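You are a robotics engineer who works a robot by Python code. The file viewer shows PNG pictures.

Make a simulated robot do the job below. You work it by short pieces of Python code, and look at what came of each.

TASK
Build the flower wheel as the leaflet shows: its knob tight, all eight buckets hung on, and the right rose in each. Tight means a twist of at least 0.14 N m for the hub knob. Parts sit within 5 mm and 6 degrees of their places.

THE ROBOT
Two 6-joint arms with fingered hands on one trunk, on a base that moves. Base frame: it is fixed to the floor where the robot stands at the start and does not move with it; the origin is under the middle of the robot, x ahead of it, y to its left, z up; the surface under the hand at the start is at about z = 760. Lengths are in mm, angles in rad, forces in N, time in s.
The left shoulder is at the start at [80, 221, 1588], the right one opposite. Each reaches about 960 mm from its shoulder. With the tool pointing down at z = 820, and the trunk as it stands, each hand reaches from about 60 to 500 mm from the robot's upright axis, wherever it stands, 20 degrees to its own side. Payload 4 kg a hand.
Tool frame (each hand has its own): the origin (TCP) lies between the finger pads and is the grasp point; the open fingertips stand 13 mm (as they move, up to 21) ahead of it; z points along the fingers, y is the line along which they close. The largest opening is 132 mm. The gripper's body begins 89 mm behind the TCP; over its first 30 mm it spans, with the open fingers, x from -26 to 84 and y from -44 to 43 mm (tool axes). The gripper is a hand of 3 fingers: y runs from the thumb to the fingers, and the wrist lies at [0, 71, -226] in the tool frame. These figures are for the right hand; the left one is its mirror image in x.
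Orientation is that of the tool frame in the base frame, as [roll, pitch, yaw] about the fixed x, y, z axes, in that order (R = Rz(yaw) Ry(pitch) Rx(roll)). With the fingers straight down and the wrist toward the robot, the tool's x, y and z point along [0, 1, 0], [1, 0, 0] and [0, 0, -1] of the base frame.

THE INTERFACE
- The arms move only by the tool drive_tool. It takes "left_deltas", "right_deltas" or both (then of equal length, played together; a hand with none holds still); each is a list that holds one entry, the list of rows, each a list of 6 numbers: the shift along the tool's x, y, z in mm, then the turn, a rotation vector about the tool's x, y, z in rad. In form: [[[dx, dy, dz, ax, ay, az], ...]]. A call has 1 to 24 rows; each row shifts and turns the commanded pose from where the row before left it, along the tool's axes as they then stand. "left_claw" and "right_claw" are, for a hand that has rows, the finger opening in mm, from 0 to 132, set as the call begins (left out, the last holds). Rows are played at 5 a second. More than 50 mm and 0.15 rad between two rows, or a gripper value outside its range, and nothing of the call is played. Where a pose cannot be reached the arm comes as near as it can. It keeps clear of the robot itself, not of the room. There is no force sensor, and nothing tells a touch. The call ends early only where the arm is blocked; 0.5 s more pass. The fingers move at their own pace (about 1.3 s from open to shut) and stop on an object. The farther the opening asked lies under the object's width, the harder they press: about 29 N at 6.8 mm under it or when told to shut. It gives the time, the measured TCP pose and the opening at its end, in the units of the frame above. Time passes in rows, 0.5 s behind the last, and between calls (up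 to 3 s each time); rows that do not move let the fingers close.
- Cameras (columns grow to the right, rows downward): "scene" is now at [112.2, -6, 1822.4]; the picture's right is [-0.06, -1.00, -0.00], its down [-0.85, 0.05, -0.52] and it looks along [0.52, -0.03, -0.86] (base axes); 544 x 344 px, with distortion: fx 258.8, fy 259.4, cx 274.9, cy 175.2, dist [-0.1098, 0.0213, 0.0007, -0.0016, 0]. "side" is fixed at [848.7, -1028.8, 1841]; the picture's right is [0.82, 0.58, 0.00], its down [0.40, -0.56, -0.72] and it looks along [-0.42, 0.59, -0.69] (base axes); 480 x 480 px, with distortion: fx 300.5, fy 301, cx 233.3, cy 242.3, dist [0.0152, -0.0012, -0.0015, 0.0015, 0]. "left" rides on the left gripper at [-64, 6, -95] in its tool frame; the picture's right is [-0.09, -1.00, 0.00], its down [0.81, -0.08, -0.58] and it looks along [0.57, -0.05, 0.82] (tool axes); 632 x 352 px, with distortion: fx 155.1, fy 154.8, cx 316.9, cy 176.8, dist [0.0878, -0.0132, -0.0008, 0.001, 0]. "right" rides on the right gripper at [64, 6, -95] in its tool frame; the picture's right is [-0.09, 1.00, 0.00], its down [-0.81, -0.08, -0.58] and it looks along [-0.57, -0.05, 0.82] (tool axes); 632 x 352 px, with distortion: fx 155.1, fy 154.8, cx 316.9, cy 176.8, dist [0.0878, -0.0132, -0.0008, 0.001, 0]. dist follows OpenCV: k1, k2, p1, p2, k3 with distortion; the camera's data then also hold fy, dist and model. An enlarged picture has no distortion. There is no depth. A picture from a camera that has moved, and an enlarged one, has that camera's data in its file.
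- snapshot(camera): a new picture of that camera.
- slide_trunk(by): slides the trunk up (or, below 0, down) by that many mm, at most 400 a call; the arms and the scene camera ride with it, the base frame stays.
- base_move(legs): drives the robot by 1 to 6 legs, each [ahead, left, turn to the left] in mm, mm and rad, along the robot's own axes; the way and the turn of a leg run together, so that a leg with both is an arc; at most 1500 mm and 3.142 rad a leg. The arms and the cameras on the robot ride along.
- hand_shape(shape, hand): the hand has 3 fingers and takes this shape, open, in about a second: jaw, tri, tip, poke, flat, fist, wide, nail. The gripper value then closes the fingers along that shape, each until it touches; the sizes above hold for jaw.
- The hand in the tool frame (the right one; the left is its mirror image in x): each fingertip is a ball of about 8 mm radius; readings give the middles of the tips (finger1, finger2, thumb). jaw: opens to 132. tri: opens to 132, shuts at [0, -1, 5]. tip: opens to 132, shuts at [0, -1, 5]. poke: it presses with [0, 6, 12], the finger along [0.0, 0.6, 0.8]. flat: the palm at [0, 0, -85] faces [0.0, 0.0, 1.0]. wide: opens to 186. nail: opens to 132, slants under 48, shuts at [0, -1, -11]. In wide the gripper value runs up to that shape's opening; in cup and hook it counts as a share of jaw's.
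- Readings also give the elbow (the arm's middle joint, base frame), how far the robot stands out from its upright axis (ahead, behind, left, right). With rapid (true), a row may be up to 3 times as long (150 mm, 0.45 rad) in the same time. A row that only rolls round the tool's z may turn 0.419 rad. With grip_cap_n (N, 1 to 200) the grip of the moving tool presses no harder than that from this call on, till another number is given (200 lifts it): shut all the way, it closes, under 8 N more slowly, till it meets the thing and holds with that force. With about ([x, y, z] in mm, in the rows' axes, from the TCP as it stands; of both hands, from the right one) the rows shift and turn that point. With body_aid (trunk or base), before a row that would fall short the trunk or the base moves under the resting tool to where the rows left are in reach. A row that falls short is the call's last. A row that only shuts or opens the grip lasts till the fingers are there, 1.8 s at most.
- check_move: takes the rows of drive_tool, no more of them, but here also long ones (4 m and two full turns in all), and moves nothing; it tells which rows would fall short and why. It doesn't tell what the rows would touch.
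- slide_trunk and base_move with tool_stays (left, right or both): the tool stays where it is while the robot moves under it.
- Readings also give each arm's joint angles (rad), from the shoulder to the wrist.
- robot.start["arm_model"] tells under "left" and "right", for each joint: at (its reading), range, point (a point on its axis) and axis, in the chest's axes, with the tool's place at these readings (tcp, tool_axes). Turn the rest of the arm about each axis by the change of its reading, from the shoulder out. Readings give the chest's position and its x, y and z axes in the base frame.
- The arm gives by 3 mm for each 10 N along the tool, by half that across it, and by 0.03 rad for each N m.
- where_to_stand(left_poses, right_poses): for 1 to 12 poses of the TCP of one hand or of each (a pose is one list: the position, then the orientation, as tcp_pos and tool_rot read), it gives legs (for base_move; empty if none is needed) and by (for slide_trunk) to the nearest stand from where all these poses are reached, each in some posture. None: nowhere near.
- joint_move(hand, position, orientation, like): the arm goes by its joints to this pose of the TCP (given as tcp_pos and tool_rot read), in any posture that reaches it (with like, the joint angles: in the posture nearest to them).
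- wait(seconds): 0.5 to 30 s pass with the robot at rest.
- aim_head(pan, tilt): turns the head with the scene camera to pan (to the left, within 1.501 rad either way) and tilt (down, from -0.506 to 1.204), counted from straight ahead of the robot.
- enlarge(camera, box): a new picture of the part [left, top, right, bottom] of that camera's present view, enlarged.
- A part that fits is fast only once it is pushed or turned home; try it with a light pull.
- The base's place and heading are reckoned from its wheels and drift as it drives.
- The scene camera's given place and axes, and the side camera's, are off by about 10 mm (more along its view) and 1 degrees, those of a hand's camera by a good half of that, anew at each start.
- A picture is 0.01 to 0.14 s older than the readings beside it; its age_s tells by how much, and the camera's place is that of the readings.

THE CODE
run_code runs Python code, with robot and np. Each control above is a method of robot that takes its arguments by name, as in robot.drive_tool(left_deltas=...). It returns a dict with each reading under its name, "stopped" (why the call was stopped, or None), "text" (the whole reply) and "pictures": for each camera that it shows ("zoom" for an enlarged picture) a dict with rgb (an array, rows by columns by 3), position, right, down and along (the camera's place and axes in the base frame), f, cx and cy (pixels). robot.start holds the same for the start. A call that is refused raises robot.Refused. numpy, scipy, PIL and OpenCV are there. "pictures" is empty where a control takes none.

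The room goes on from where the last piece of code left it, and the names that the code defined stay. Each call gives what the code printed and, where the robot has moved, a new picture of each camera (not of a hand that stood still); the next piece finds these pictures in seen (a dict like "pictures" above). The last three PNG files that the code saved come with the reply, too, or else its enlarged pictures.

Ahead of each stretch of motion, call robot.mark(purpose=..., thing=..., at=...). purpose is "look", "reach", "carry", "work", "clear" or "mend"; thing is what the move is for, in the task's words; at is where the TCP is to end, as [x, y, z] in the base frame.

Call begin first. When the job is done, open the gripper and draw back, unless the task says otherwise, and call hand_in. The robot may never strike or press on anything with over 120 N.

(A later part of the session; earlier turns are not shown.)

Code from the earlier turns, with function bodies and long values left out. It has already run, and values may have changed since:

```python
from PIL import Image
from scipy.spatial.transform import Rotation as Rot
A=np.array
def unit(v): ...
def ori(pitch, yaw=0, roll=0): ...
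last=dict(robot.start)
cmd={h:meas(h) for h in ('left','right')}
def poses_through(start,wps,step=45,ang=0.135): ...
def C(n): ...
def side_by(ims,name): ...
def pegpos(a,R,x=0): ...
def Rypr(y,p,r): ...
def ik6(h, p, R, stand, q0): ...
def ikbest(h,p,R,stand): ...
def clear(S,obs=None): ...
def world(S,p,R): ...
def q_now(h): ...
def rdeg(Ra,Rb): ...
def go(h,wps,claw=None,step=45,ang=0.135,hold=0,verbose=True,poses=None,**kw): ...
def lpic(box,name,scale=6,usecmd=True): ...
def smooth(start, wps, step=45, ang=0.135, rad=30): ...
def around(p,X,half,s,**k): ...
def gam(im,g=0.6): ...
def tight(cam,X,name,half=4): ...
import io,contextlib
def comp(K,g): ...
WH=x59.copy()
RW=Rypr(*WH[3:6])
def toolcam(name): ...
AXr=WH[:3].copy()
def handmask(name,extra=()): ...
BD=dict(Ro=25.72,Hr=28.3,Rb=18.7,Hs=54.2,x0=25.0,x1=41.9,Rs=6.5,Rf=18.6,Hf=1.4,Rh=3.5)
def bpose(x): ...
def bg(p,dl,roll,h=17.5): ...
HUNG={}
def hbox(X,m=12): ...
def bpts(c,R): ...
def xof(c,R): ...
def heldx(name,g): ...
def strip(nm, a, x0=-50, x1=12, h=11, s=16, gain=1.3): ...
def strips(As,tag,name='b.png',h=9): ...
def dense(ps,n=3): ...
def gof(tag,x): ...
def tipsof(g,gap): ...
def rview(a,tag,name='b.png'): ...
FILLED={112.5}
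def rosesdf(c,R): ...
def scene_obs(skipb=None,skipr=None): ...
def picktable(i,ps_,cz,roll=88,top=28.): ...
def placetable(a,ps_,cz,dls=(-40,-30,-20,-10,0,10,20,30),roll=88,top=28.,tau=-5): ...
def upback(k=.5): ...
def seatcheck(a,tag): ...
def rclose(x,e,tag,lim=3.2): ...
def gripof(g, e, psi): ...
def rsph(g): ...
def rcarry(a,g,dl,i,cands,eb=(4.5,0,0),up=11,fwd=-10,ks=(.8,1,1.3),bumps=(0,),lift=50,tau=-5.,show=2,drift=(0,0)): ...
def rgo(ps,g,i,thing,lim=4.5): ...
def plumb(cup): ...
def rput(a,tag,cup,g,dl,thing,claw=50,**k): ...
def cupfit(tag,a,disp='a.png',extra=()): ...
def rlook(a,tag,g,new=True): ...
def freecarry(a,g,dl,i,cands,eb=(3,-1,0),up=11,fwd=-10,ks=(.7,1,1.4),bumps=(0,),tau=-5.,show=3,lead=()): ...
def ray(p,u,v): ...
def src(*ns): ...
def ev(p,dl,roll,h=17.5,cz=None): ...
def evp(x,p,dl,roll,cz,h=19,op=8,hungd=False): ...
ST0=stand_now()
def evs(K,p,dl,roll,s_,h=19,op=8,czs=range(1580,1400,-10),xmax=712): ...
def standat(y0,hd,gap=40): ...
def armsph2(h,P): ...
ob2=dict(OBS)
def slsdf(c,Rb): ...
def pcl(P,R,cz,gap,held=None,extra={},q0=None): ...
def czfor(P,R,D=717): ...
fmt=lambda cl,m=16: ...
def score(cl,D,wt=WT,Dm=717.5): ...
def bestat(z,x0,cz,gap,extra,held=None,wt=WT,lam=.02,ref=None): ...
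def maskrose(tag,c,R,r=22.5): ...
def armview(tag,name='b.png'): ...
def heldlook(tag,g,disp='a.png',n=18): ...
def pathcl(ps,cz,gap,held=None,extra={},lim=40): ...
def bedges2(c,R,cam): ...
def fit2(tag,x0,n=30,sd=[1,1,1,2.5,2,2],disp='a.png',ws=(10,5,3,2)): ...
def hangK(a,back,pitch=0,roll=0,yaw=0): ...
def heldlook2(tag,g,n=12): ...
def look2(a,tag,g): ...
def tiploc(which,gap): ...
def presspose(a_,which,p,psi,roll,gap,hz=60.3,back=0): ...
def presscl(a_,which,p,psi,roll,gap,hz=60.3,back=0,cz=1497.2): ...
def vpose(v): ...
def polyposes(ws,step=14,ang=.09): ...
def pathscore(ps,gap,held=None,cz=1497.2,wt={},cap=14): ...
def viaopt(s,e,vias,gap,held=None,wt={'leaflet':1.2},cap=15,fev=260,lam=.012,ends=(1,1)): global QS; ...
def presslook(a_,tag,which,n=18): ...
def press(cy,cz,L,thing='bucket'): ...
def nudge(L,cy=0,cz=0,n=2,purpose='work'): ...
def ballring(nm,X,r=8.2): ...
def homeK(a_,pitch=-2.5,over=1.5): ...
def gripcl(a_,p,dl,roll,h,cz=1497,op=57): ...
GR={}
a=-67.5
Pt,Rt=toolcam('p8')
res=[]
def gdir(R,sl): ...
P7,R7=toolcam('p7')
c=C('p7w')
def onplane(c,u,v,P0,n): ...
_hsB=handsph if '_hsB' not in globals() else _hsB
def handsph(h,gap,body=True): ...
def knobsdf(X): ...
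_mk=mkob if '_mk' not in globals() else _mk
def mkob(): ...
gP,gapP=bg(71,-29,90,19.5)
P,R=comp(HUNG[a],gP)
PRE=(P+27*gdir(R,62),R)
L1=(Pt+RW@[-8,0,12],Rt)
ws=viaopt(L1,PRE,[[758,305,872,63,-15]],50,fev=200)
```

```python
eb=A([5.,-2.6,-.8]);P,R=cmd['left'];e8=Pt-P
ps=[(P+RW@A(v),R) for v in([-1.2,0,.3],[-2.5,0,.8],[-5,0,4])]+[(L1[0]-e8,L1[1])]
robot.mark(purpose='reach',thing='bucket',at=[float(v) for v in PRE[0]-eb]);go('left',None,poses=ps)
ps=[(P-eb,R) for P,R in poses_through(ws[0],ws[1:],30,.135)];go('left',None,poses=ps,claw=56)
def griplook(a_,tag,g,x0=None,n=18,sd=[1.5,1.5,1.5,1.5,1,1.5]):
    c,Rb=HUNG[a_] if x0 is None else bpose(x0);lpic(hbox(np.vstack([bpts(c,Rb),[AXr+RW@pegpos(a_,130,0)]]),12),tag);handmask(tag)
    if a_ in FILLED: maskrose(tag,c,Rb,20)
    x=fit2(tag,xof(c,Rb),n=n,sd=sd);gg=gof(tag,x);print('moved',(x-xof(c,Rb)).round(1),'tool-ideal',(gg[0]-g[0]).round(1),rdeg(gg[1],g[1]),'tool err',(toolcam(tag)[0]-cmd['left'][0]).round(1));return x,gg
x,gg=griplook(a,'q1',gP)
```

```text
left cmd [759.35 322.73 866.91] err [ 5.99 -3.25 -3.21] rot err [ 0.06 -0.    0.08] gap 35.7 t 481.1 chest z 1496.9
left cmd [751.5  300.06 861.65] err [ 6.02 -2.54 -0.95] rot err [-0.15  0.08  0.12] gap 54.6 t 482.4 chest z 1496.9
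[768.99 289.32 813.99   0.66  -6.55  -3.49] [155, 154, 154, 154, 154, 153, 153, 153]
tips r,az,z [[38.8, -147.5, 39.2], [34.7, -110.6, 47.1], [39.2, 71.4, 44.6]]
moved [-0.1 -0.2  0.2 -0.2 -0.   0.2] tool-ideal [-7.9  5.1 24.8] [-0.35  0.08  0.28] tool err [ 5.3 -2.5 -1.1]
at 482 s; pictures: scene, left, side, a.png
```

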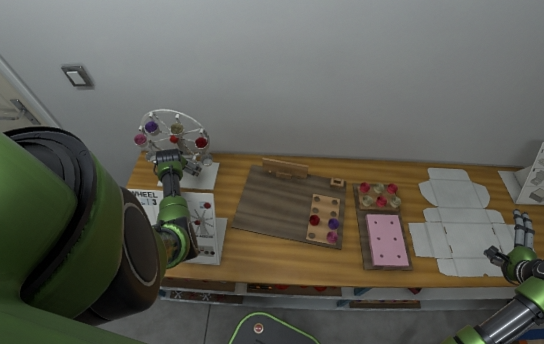

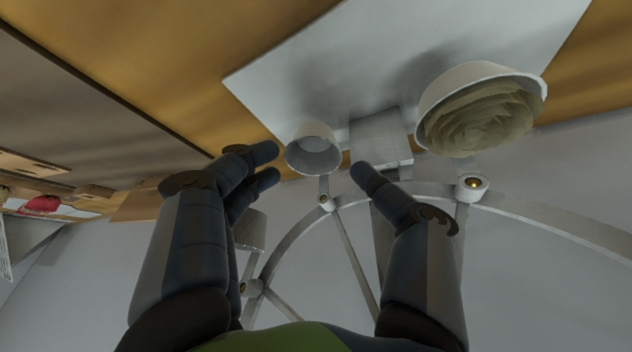

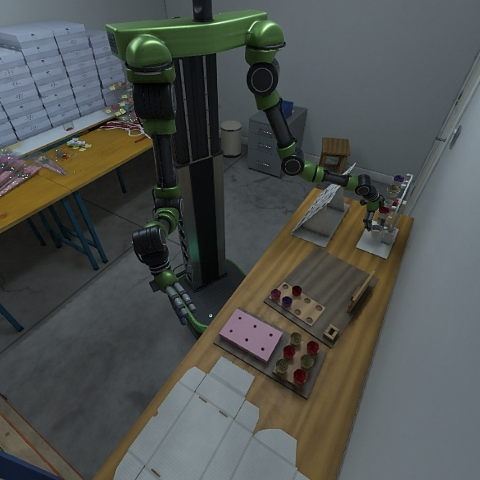

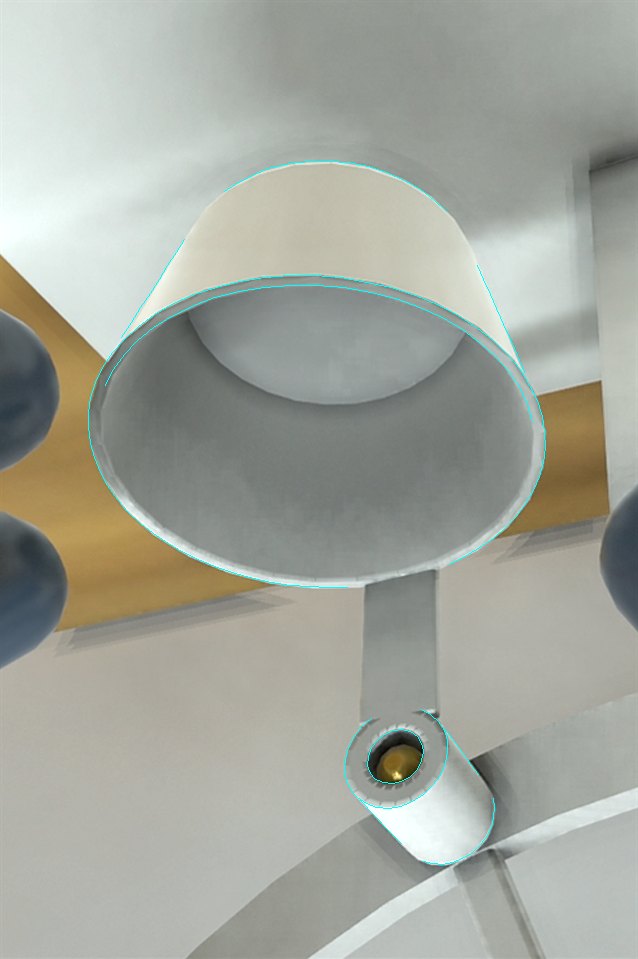

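```python
def gdescend(a_,tag,x,g,o=(0,0,1.),sl=62):
    err=toolcam(tag)[0]-cmd['left'][0];P,R=comp(bpose(x),g);d=gdir(R,sl);P=P-err+A(o);ps=[(P+15*d,R),(P+5*d,R),(P,R)]
    robot.mark(purpose='reach',thing='bucket',at=[float(v) for v in P]);go('left',None,poses=ps)
    return griplook(a_,tag+'g',g,x0=x,n=12,sd=[.8,.8,.8,1,.7,1])
x,gg=gdescend(a,'q1',x,gP)
```

```text
left cmd [762.24 293.59 839.26] err [ 6.96 -1.33 -1.16] rot err [-0.35  0.13  0.27] gap 54.6 t 483.5 chest z 1497.5
[769.22 289.35 814.19   0.83  -6.59  -3.45] [143, 141, 140, 140, 140, 139, 139, 138]
tips r,az,z [[34.9, -135.2, 15.6], [36.5, -96.7, 23.5], [39.1, 58.2, 20.9]]
moved [ 0.2  0.   0.2  0.2 -0.   0. ] tool-ideal [0.1 1.3 1.1] [-0.42  0.18  0.13] tool err [ 5.5 -1.1 -0.8]
at 483 s; pictures: scene, left, side, a.png
```

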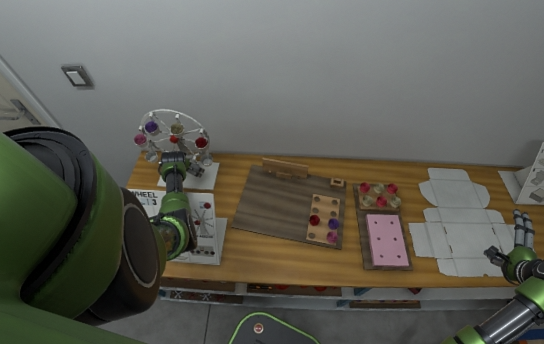

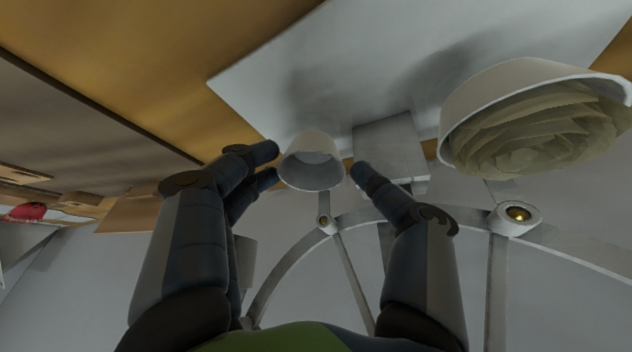

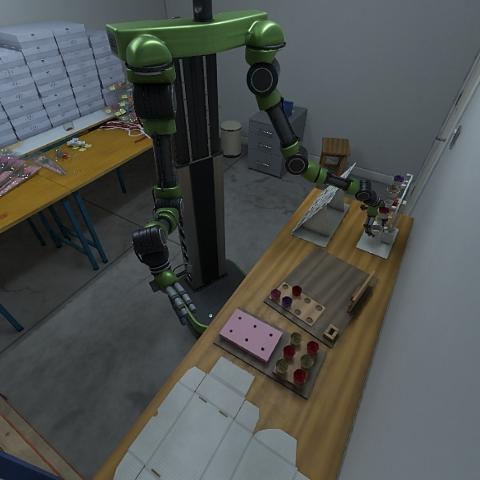

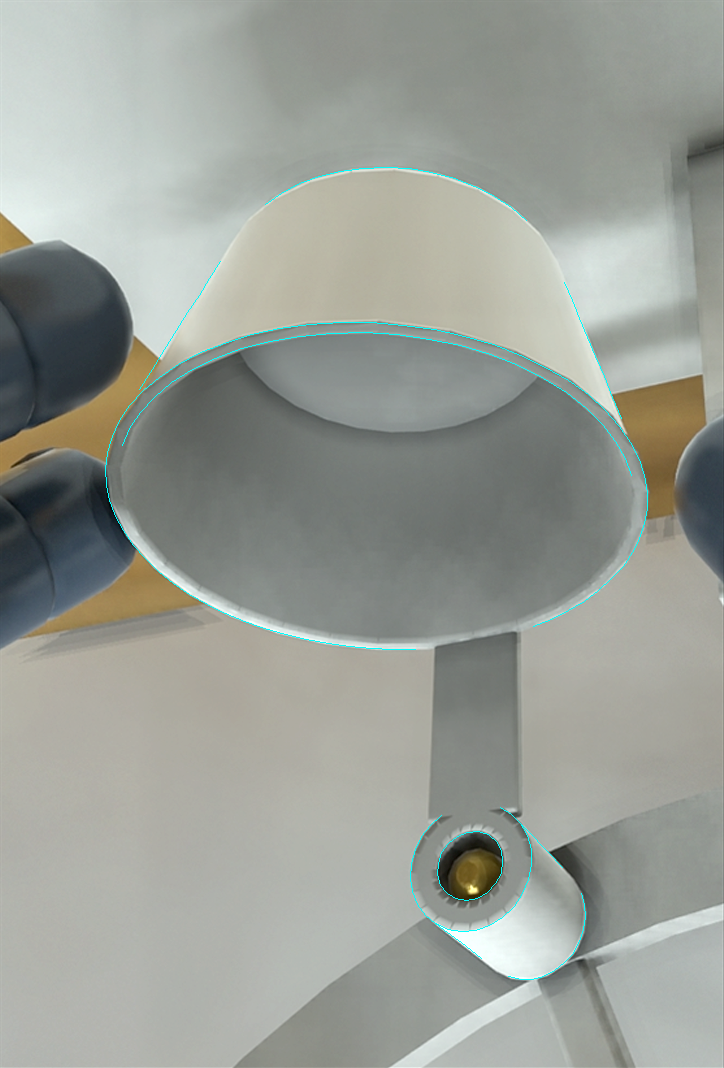

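```python
go('left',None,poses=[cmd['left']],claw=30,grip_cap_n=5)
def sleeverel(a_,x):
    c,Rb=bpose(x);d=RW.T@(c+Rb@[BD['x1'],0,BD['Hs']]-AXr-RW@pegpos(a_,130,0));print('sleeve rear - peg root',d.round(1),'roll,pitch,yaw',rdeg(Rb,RW));return d
sleeverel(a,x);xq,gq=griplook(a,'q1c',gP,x0=x,n=30,sd=[1.2,1.2,1.2,2,2,2]);sleeverel(a,xq);strips([-67.5,67.5,-22.5,22.5],'k12','b.png')
```

```text
left cmd [762.24 293.59 839.26] err [ 6.56 -1.53 -1.66] rot err [-0.44  0.17  0.27] gap 39.9 t 484.7 chest z 1497.5
sleeve rear - peg root [-5.   0.8  2.1] roll,pitch,yaw [-3.26 -6.65 -1.03]
[767.69 292.52 815.05  -0.06  -5.45  -0.26] [114, 113, 113, 112, 112, 112, 112, 112]
tips r,az,z [[29.0, -133.2, 15.1], [30.5, -88.8, 23.6], [28.4, 55.7, 17.8]]
moved [-1.5  3.2  0.9 -0.9  1.1  3.2] tool-ideal [ 0.8 -0.7 -0.3] [-3.57 -0.94  0.99] tool err [ 5.2 -1.2 -1.1]
sleeve rear - peg root [-5.3  0.4  2.3] roll,pitch,yaw [-0.14 -5.44 -1.73]
at 485 s; pictures: scene, left, side, a.png, b.png
```

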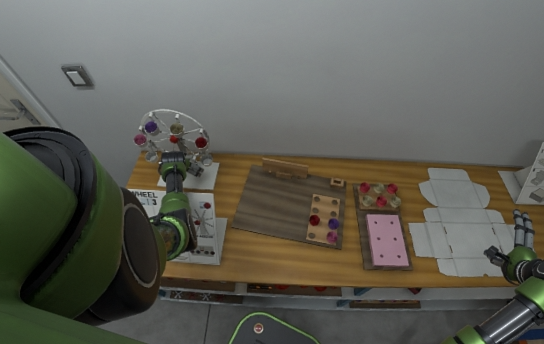

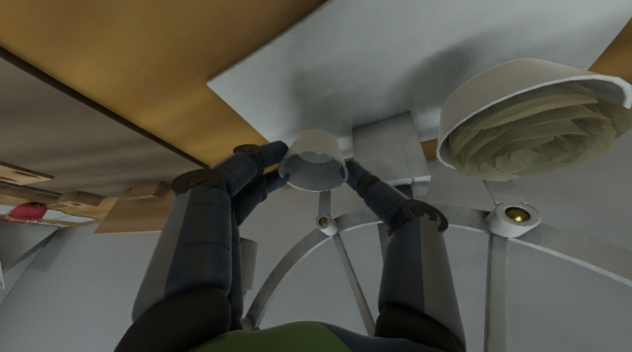

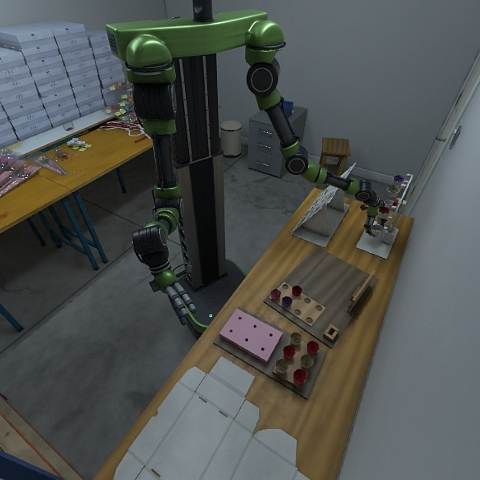

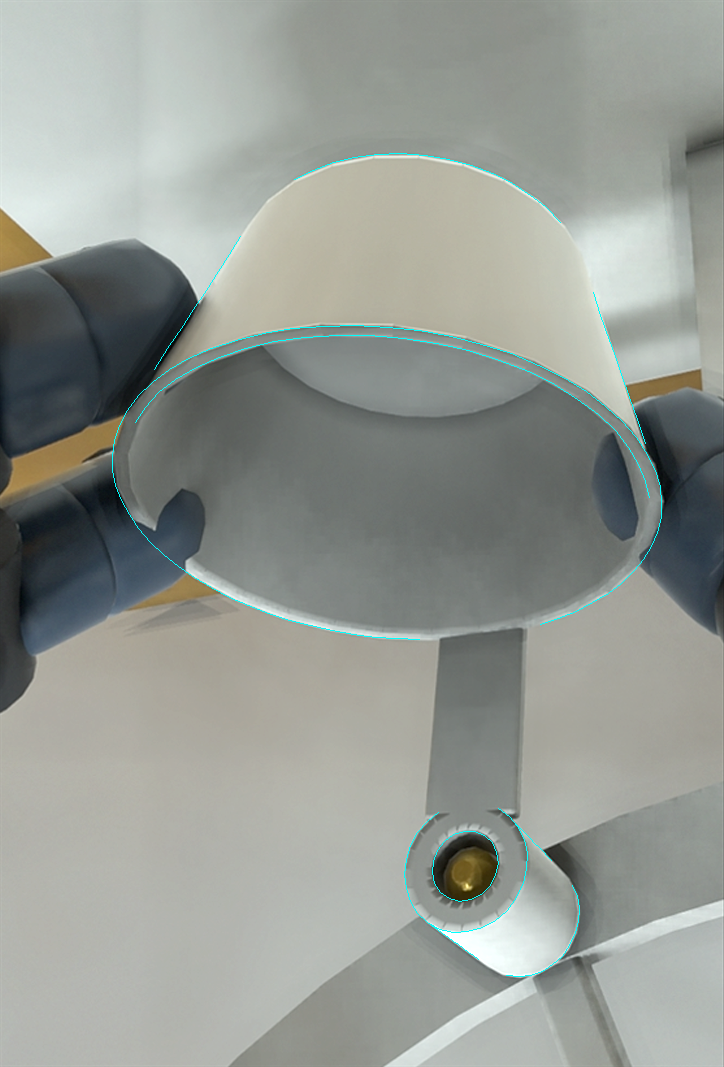

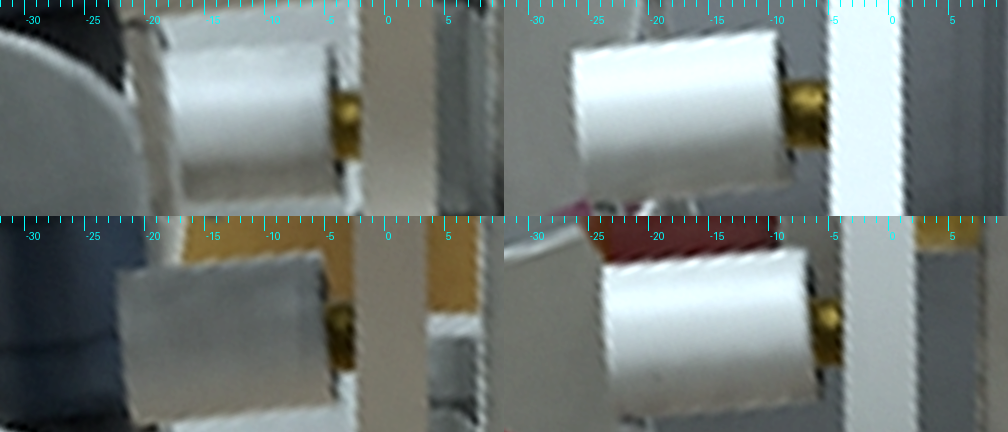

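```python
def levelpush(a_,tag,x,L,pitch=-2.3,yaw=0,roll=0,cz=0,cy=0):
    P,R=cmd['left'];err=toolcam(tag)[0]-P;c,Rb=bpose(x);S=c+Rb@[36,0,BD['Hs']]-err;rv=Rot.from_matrix(Rypr(WH[3]+yaw,pitch,roll)@Rb.T).as_rotvec();ps=[]
    for t,u in((.4,0),(.8,.1),(1,.35),(1,.6),(1,.82),(1,1)):
        Q=Rot.from_rotvec(rv*t).as_matrix();ps.append((S+Q@(P-S)+RW@A([L*u,cy*t,cz*t]),Q@R))
    print('move',(ps[-1][0]-P).round(1),pathcl([(ps[-1][0]+err,ps[-1][1])],1497,41,lim=16)[0])
    robot.mark(purpose='work',thing='bucket',at=[float(v) for v in ps[-1][0]]);go('left',None,poses=ps)
levelpush(a,'q1c',xq,3.2,pitch=-2.3,yaw=-.5)
strips([-67.5,67.5,-22.5,22.5],'k13','b.png');xq2,gq2=griplook(a,'q1p',gq,x0=heldx('q1c',gq)+[0,0,1.5,1,3,0],n=30,sd=[1.2,1.2,1.2,2,2,2]);sleeverel(a,xq2)
```

```text
move [ 1.4 -0.5  1.7] {'wheel': (13.8, 0), 'h-67.5': (-3.7, 0), 'h-22.5': (10.1, 0)}
left cmd [763.61 293.13 841.01] err [ 5.67 -2.77 -0.31] rot err [-0.16 -0.21  0.09] gap 39.9 t 486.7 chest z 1497.5
[767.27 291.53 817.84   1.06  -2.06   0.33] [124, 124, 123, 123, 123, 123, 123, 123]
tips r,az,z [[29.0, -133.0, 15.0], [30.6, -88.8, 23.7], [28.4, 55.4, 18.0]]
moved [-0.4 -1.   1.3  0.1  0.4  0.6] tool-ideal [ 0.  -0.1  0.1] [-0.08 -0.58 -0.06] tool err [ 4.8 -2.1 -0. ]
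sleeve rear - peg root [-2.4 -0.4  2.8] roll,pitch,yaw [ 0.42 -2.04 -0.59]
at 487 s; pictures: scene, left, side, b.png, a.png
```

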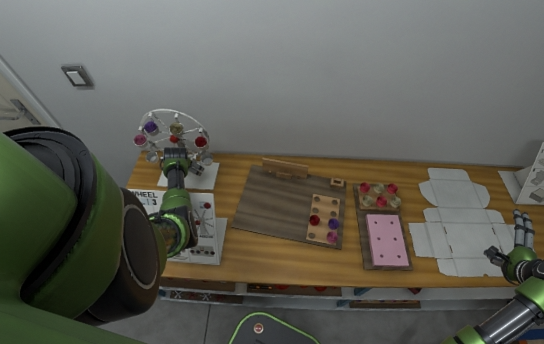

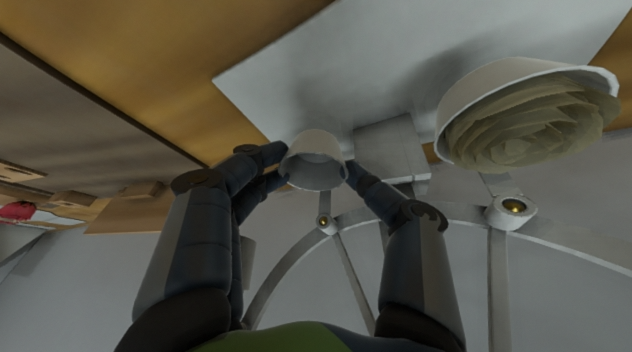

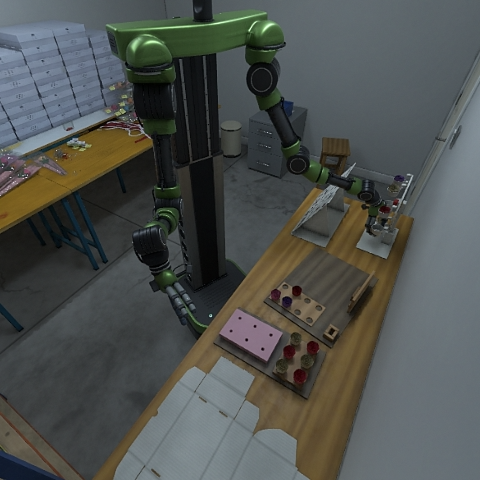

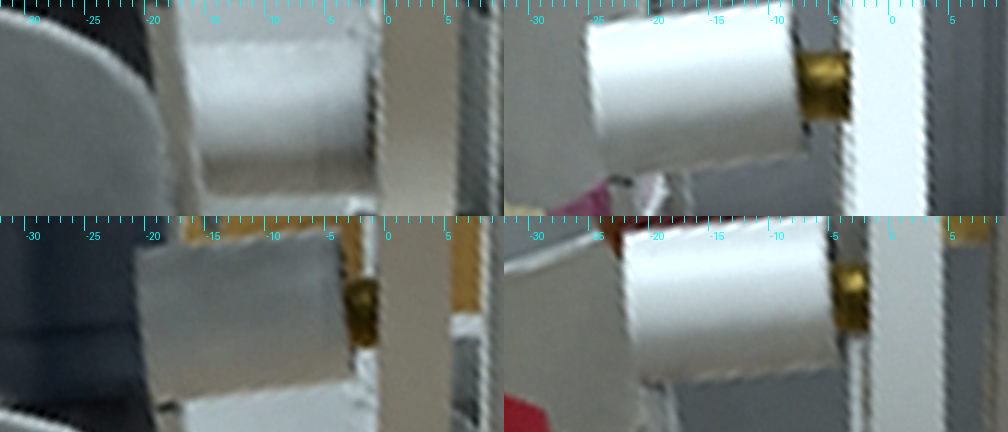

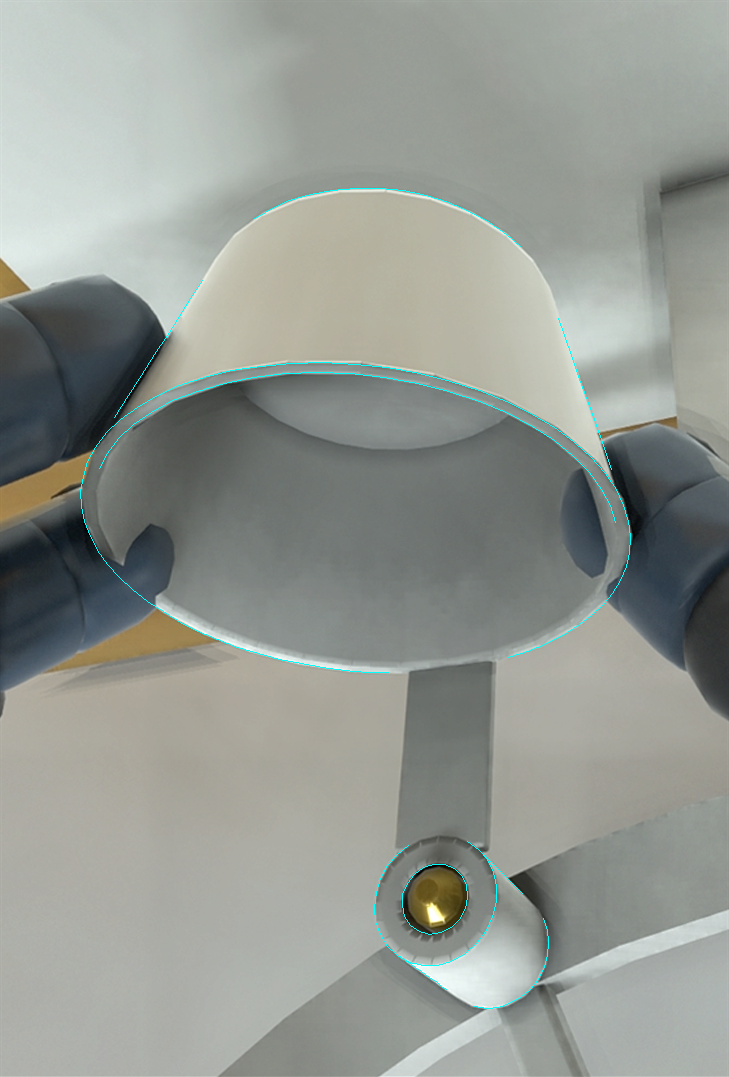

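```python
nudge(-1.3,1.8,-.9,n=5,purpose='clear');strips([-67.5,67.5,-22.5,22.5],'k14','b.png')
```

```text
left cmd [762.26 294.89 840.11] err [ 7.13 -3.83 -0.81] rot err [-0.16 -0.21  0.04] gap 39.9 t 488.1 chest z 1497.5
at 488 s; pictures: scene, side, b.png
```

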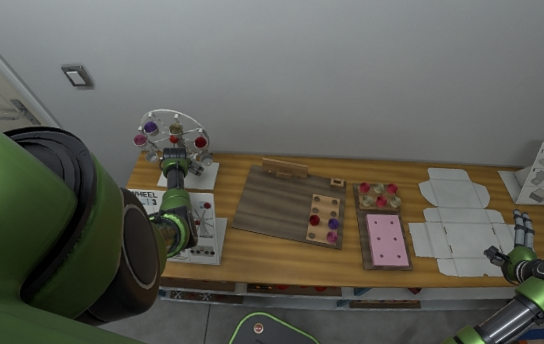

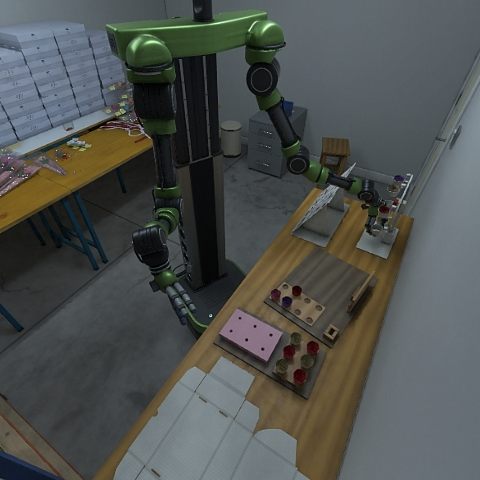

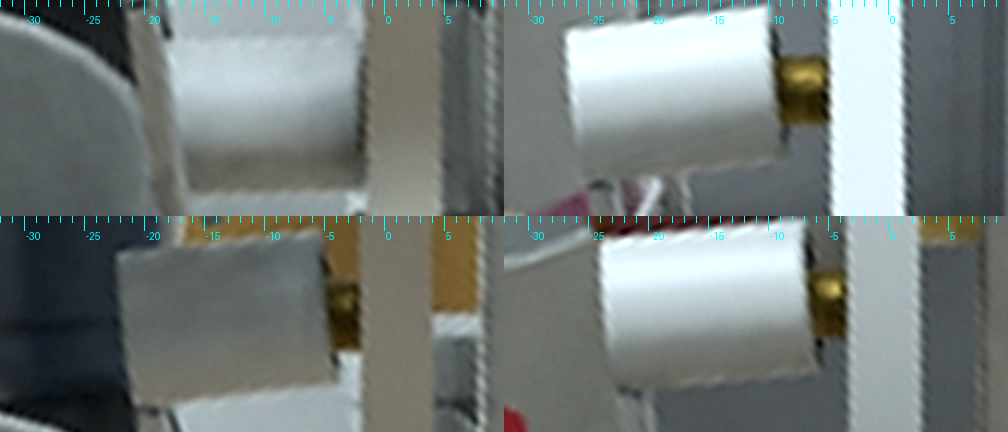

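```python
go('left',None,poses=[cmd['left']],claw=57)
strips([-67.5,67.5,-22.5,22.5,112.5,-112.5],'k15','b.png');xq3,gq3=griplook(a,'q1r',gP,x0=xq2+[2,0,-2,0,-3,0],n=24,sd=[1.2,1.2,1.2,2,1.5,2]);sleeverel(a,xq3);HUNG[a]=bpose(xq3);mkob()
```

```text
left cmd [762.26 294.89 840.11] err [ 7.33 -3.63 -0.81] rot err [-0.16 -0.21  0.04] gap 56.1 t 489.2 chest z 1497.5
[769.14 292.64 813.14   1.32  -6.37   0.51] [153, 152, 149, 145, 145, 145, 144, 142]
tips r,az,z [[36.5, -131.0, 21.0], [38.1, -95.7, 28.4], [37.7, 56.5, 19.6]]
moved [-0.1  1.1 -2.7  0.3 -1.3  0.2] tool-ideal [ 0.7 -0.5  3.4] [-3.76  2.72  0.73] tool err [ 5.9 -2.6 -0.2]
sleeve rear - peg root [-4.8  0.7  1. ] roll,pitch,yaw [ 0.72 -6.34 -0.31]
at 489 s; pictures: scene, left, side, b.png, a.png
```

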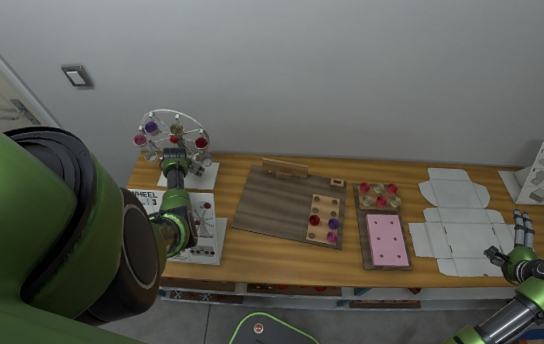

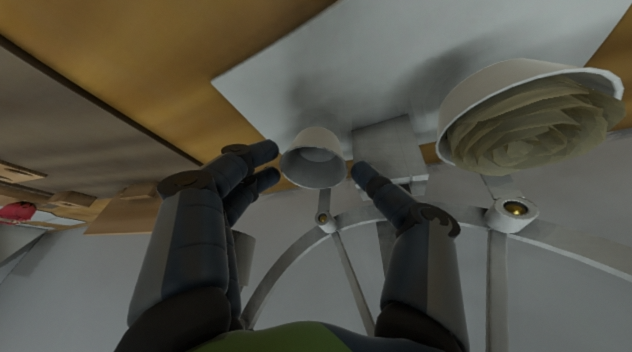

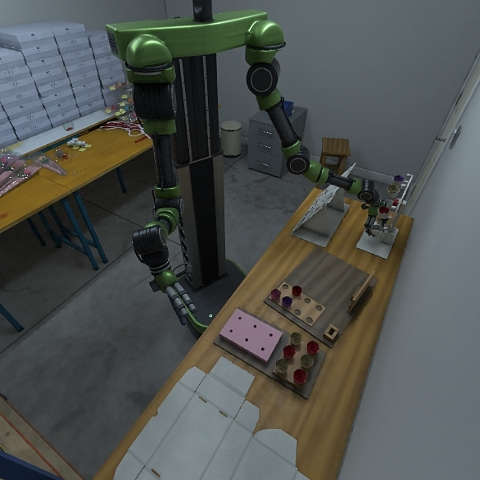

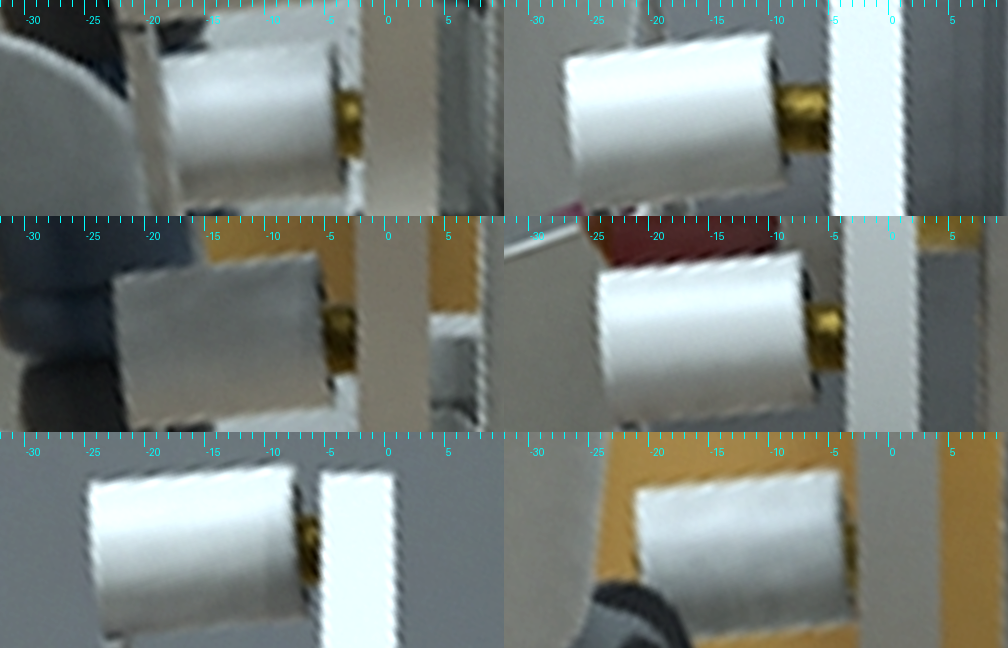

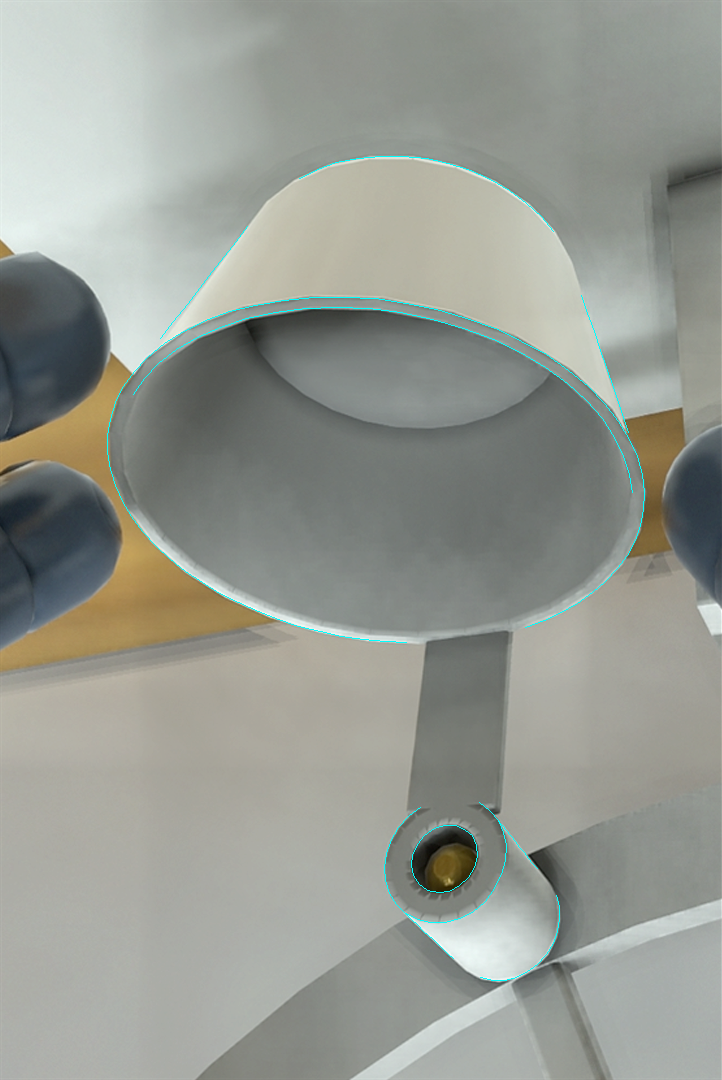

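```python
def wallpose(a_,p,psi,gap,hz=19,back=0,K=None,which='f'):
    c,Rb=K or HUNG[a_];T=c+Rb@[-(19.2+6.5*hz/28.3)-8.0,0,hz-1.9]-RW[:,0]*back;R=ori(p,psi,90);return T-R@tiploc(which,gap),R
def wallcl(a_,p,psi,gap,hz=19,cz=1497.5,which='f'):
    m={};st=(ST0[0],ST0[1],cz,ST0[3]);H=handsph('left',gap);keep=np.linalg.norm(H[:,:3]-tiploc(which,gap),axis=1)>9;k='h%g'%a_
    for back in(-3,6):
        P,R=wallpose(a_,p,psi,gap,hz,back,which=which);q,e,Pj=ik6('left',P,R,st,q_now('left'))
        cl=clear(np.vstack([armsph2('left',Pj),world(H,P,R)]),{kk:v for kk,v in ob2.items() if kk!=k})
        for kk,v in cl.items(): m[kk]=min(v,m.get(kk,1e9))
    m['own']=clear(world(H[keep],*wallpose(a_,p,psi,gap,hz,0,which=which)),{k:ob2[k]})[k];return m,e,q
for a_ in(67.5,22.5,-22.5,-67.5,-157.5,112.5,157.5,-112.5):
    res=[]
    for p in(50,56,62,68,72):
        for psi in(-10,0,10,20):
            m,e,q=wallcl(a_,p,psi,30)
            if e>.3 or q[4]>-.25 or q[4]<-1.95: continue
            res.append((min(min(v/{'own':.12,'leaflet':1.2}.get(k,1) for k,v in m.items()),30),p,psi,{k:round(v,1) for k,v in m.items() if v<26},q[4].round(2)))
    res.sort(key=lambda t:-t[0]);print(a_)
    for r in res[:4]: print('   %.1f'%r[0],*r[1:])
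strips([157.5,-157.5],'k16','b.png')
```

```text
67.5
   26.1 50 0 {'own': 3.4} -1.14
   21.0 50 10 {'own': 2.5} -1.25
   20.1 56 0 {'h112.5': 25.1, 'own': 2.4} -1.26
   16.0 50 -10 {'h112.5': 16.0, 'own': 4.1} -1.07
22.5
   29.9 50 -10 {'own': 4.1} -0.94
   25.6 50 0 {'own': 3.4} -1.05
   24.9 56 -10 {'h67.5': 24.9, 'own': 3.1} -1.06
   21.0 50 10 {'own': 2.5} -1.2
-22.5
   17.9 62 -10 {'leaflet': 25.9, 'own': 2.2} -0.92
   11.5 62 0 {'own': 1.4} -1.05
   10.4 56 10 {'leaflet': 12.5, 'leafstand': 13.8, 'own': 1.5} -1.1
   9.6 68 -10 {'h22.5': 16.4, 'own': 1.1} -1.02
-67.5
   1.8 72 -10 {'leaflet': 6.3, 'h-112.5': 12.5, 'own': 0.2} -0.8
   -3.9 68 0 {'leaflet': -4.6, 'leafstand': 24.1, 'h-112.5': 21.8, 'own': 0.1} -0.86
   -5.1 72 0 {'leaflet': 9.8, 'h-112.5': 21.1, 'own': -0.6} -0.92
   -6.4 68 -10 {'leaflet': -7.7, 'h-112.5': 12.8, 'own': 0.9} -0.73
-157.5
   17.9 62 -10 {'own': 2.2} -0.6
   16.1 56 0 {'leaflet': 19.3, 'leafstand': 22.5, 'own': 2.4} -0.58
   15.9 56 -10 {'leaflet': 19.1, 'own': 3.1} -0.51
   12.6 56 10 {'leaflet': 21.5, 'leafstand': 20.4, 'own': 1.5} -0.7
112.5
   30.0 50 -10 {'own': 4.1} -0.99
   28.3 50 0 {'own': 3.4} -1.04
   26.2 56 -10 {'own': 3.1} -1.09
   21.0 50 10 {'own': 2.5} -1.12
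157.5
   30.0 50 -10 {'own': 4.1} -0.74
   28.3 50 0 {'own': 3.4} -0.78
   26.2 56 -10 {'own': 3.1} -0.83
   21.0 50 10 {'own': 2.5} -0.86
-112.5
   3.9 72 -10 {'leaflet': 17.1, 'h-157.5': 9.8, 'own': 0.5} -0.62
   3.0 68 0 {'leaflet': 5.3, 'h-157.5': 24.7, 'own': 0.4} -0.69
   2.3 68 -10 {'leaflet': 2.7, 'h-157.5': 13.2, 'own': 1.1} -0.57
   -2.8 72 0 {'leaflet': 20.7, 'h-157.5': 21.4, 'own': -0.3} -0.74
at 489 s; pictures: b.png
```

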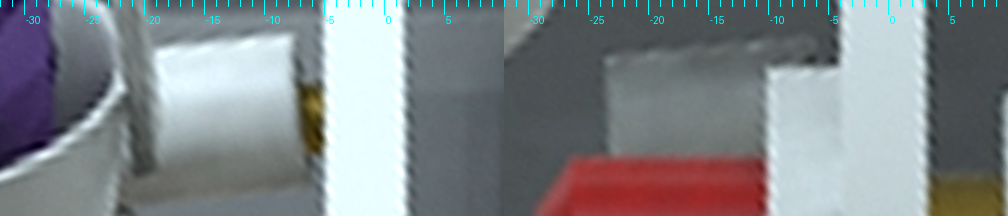

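```python
Pt,Rt=toolcam('q1r');ex=[(Pt+u*gdir(Rt,62),Rt) for u in(6,18,32)];print(pathcl(dense([(Pt,Rt)]+ex,3),1497.5,56,lim=20))
def hungat(a_,gap,pitch,rim):
    R=Rypr(WH[3],pitch,0);return AXr+RW@pegpos(a_,130,rim-gap)-[0,0,.6]-R@[BD['x1'],0,BD['Hs']],R
HUNG[67.5]=hungat(67.5,4.4,-7.8,-5);HUNG[22.5]=hungat(22.5,3.1,-7.2,-3.6);HUNG[-22.5]=hungat(-22.5,2.6,-6.8,-2.4);HUNG[-157.5]=hungat(-157.5,2.7,-6.8,-3.8);HUNG[157.5]=hungat(157.5,2,-6.8,-5);HUNG[112.5]=hungat(112.5,1.8,-6.5,-5.4);mkob()
pp=wallpose(67.5,52,-2,30,19,7);print(pp[0]);ws=viaopt(ex[-1],pp,[[725,300,915,62,-20],[700,308,1010,55,-8]],50,fev=300,cap=20)
```

```text
({'wheel': (12.8, 0), 'plate': (16.1, 0), 'knob': (19.5, 0), 'h-67.5': (2.9, 3), 'h-22.5': (9.9, 0)}, 675, np.float64(0.0), array([-0.69, -0.58]))
[ 713.7   313.92 1060.13]
[[723.0, 310.0, 918.0, 64.0, -25.0], [707.0, 308.0, 1002.0, 58.0, -16.0]] ({'h-22.5': (18.4, 0), 'h67.5': (12.7, 25)}, 645, np.float64(0.0), array([-1.14, -0.71]))
at 489 s; pictures: none, as the robot has not moved
```

```python
e0=Pt-cmd['left'][0];eb=A([4.2,-2.3,1.])
robot.mark(purpose='clear',thing='bucket',at=[float(v) for v in ex[-1][0]-e0]);go('left',None,poses=[(P-e0,R) for P,R in ex])
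ps=[(P-eb,R) for P,R in smooth(ws[0],ws[1:-1]+[(pp[0]+[-4,0,-8],pp[1])],42,.135,25)+[pp]]
robot.mark(purpose='reach',thing='bucket',at=[float(v) for v in ps[-1][0]]);go('left',None,poses=ps,claw=30)
def walllook(a_,tag,x0=None,n=24,sd=[1.5,1.5,1.5,1.5,1.2,2],which='f'):
    c,Rb=HUNG[a_] if x0 is None else bpose(x0);lpic(hbox(np.vstack([bpts(c,Rb),[AXr+RW@pegpos(a_,130,0)]]),12),tag);handmask(tag)
    if a_ in FILLED: maskrose(tag,c,Rb,20)
    x=fit2(tag,xof(c,Rb),n=n,sd=sd);Pt,Rt=toolcam(tag);T=Pt+Rt@A(last['left_fingertips'])[{'t':2,'f':1}[which]];c2,R2=bpose(x);t=R2.T@(T-c2)
    print('moved',(x-xof(c,Rb)).round(1),'tip',t.round(1),'gap to wall %.1f'%(np.hypot(t[0],t[1])-8.2-(19.2+6.5*(t[2]+1.9)/28.3)),'tool err',(Pt-cmd['left'][0]).round(1));sleeverel(a_,x)
    return x,t
def sideview(a_,tag,name='b.png',extra=()):
    c,Rb=HUNG[a_];tight('side',c+[0,0,28],tag+'d')
    with contextlib.redirect_stdout(io.StringIO()): i1=gam(around(tag+'d',c+[-2,0,28],190,1.5,gain=1.4),.85)
    ims=[]
    for b in (a_,)+tuple(extra): tight('side',AXr+RW@pegpos(b,130,-20),tag+'e');ims.append(A(strip(tag+'e',b,x0=-32,x1=10,h=9,s=12)))
    side_by([i1,Image.fromarray(np.vstack(ims))],name)
a=67.5;x,t=walllook(a,'w1');sideview(a,'w1',extra=(22.5,))
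```

```text
left cmd [749.21 302.34 868.36] err [ 6.33 -1.01  0.24] rot err [-0.05  0.02 -0.06] gap 56.2 t 490.3 chest z 1497.5
left cmd [ 709.5   316.22 1059.13] err [ 7.69 -5.39 -0.23] rot err [-0.11  0.07  0.01] gap 27.9 t 492.2 chest z 1497.5
[ 764.48  297.63 1053.9     1.51   -8.16    4.48] [103, 103, 101, 100, 100, 100, 99, 99]
moved [-1.5  6.3  3.  -0.1 -0.4  4.5] tip [-35.4  -6.4  13.4] gap to wall 5.1 tool err [ 5.7 -3.8 -0.1]
sleeve rear - peg root [-11.1   2.    2.4] roll,pitch,yaw [ 4.74 -8.01  0.18]
at 492 s; pictures: scene, left, side, a.png, b.png
```

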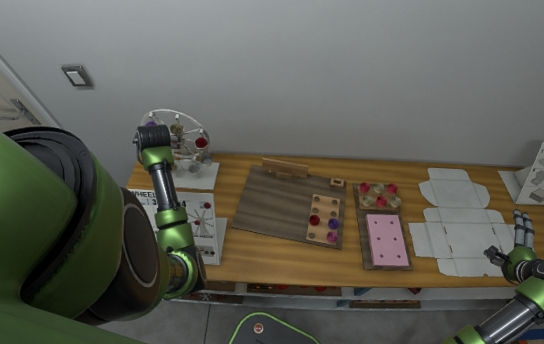

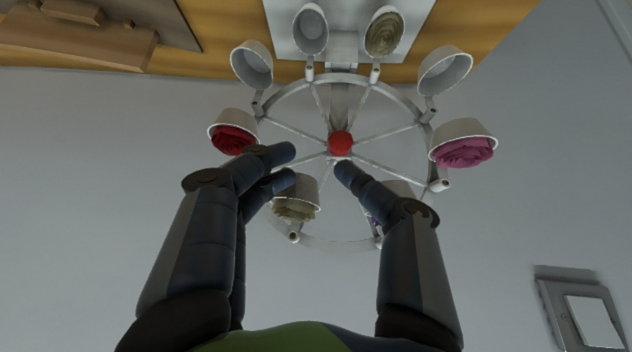

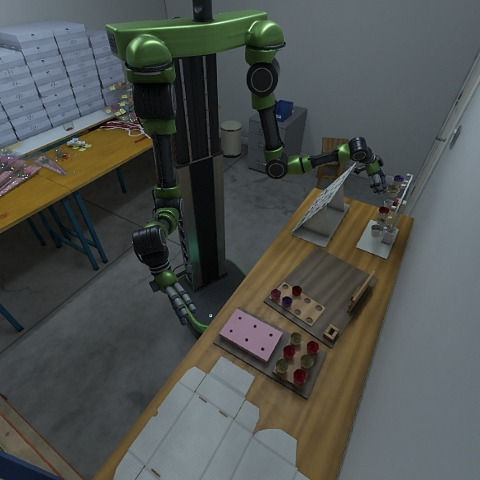

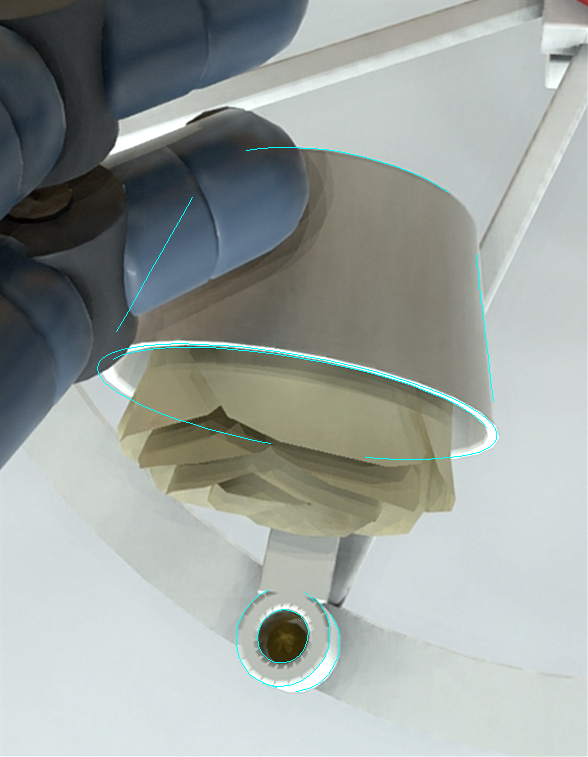

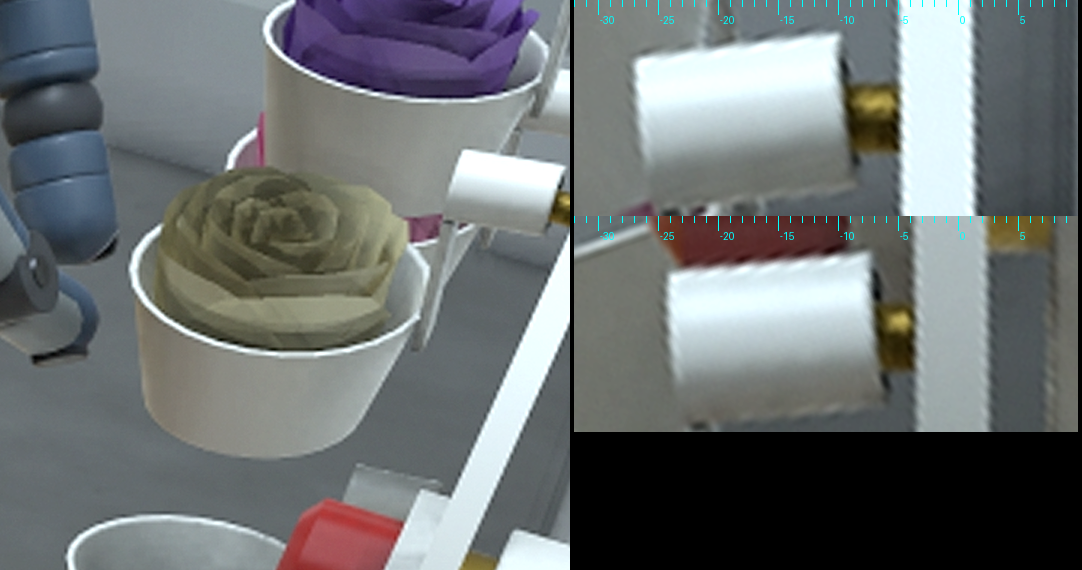

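```python
def wallpath(a_,x,t,gap0,states,hz=19,rad=7.7):
    # world shifts of the fingertip for bucket states (gap, pitch, roll), from where it stands now
    c,Rb=bpose(x);T0=c+Rb@t;pl=A([-(19.2+6.5*hz/28.3)-rad,0,hz-1.9]);piv=A([BD['x1'],0,BD['Hs']]);S=c+Rb@piv;out=[c+Rb@pl-T0]
    for gp,pt,rl in states: out.append(S+RW[:,0]*(gap0-gp)+Rypr(x[3],pt,rl)@(pl-piv)-T0)
    return out
def seq(ds,P0,R,step=1.4,first=None):
    ps=[];p0=first if first is not None else cmd['left'][0]-P0
    for d in ds:
        n=max(1,int(np.ceil(np.linalg.norm(d-p0)/step)));ps+=[(P0+p0+(d-p0)*i/n,R) for i in range(1,n+1)];p0=d
    return ps
W0,RWp=cmd['left'];D=wallpath(a,x,t,4.4,[(2.0,-6.3,3),(1.2,-3.6,1.5),(-.8,-3.2,.5),(-.6,-5.8,.5)]);print(A(D).round(1))
ps=[(W0+D[0]*.5-RW[:,0]*1.2,RWp),(W0+D[0]-RW[:,0]*1.2,RWp)]+seq(D[:4],W0,RWp,first=D[0]-RW[:,0]*1.2)
robot.mark(purpose='work',thing='bucket',at=[float(v) for v in ps[-1][0]]);go('left',None,poses=ps)
x1,t1=walllook(a,'w2',x0=x+[1,-3,2,0,3,-3],n=36,sd=[2,2,2,2,2.5,2.5]);sideview(a,'w2',extra=(22.5,))
```

```text
[[ 3.3  6.1  4.8]
 [ 4.3  5.2  6.9]
 [ 3.1  4.2 10.2]
 [ 4.8  3.6 10.6]
 [ 6.5  3.7  7.5]]
left cmd [ 714.3   319.83 1069.77] err [ 5.62 -3.32  0.33] rot err [-0.02  0.07  0.02] gap 27.9 t 494.9 chest z 1496.4
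[ 764.92  292.65 1052.73    3.44   -7.38    1.28] [100, 100, 99, 99, 99, 99, 99, 99]
moved [-0.6 -2.  -3.2  1.9 -2.2 -0.2] tip [-30.8   4.3  23.8] gap to wall -2.2 tool err [ 4.3 -2.3  0.2]
sleeve rear - peg root [-10.    1.2   0.9] roll,pitch,yaw [ 1.65 -7.3   1.86]
at 495 s; pictures: scene, left, side, a.png, b.png
```

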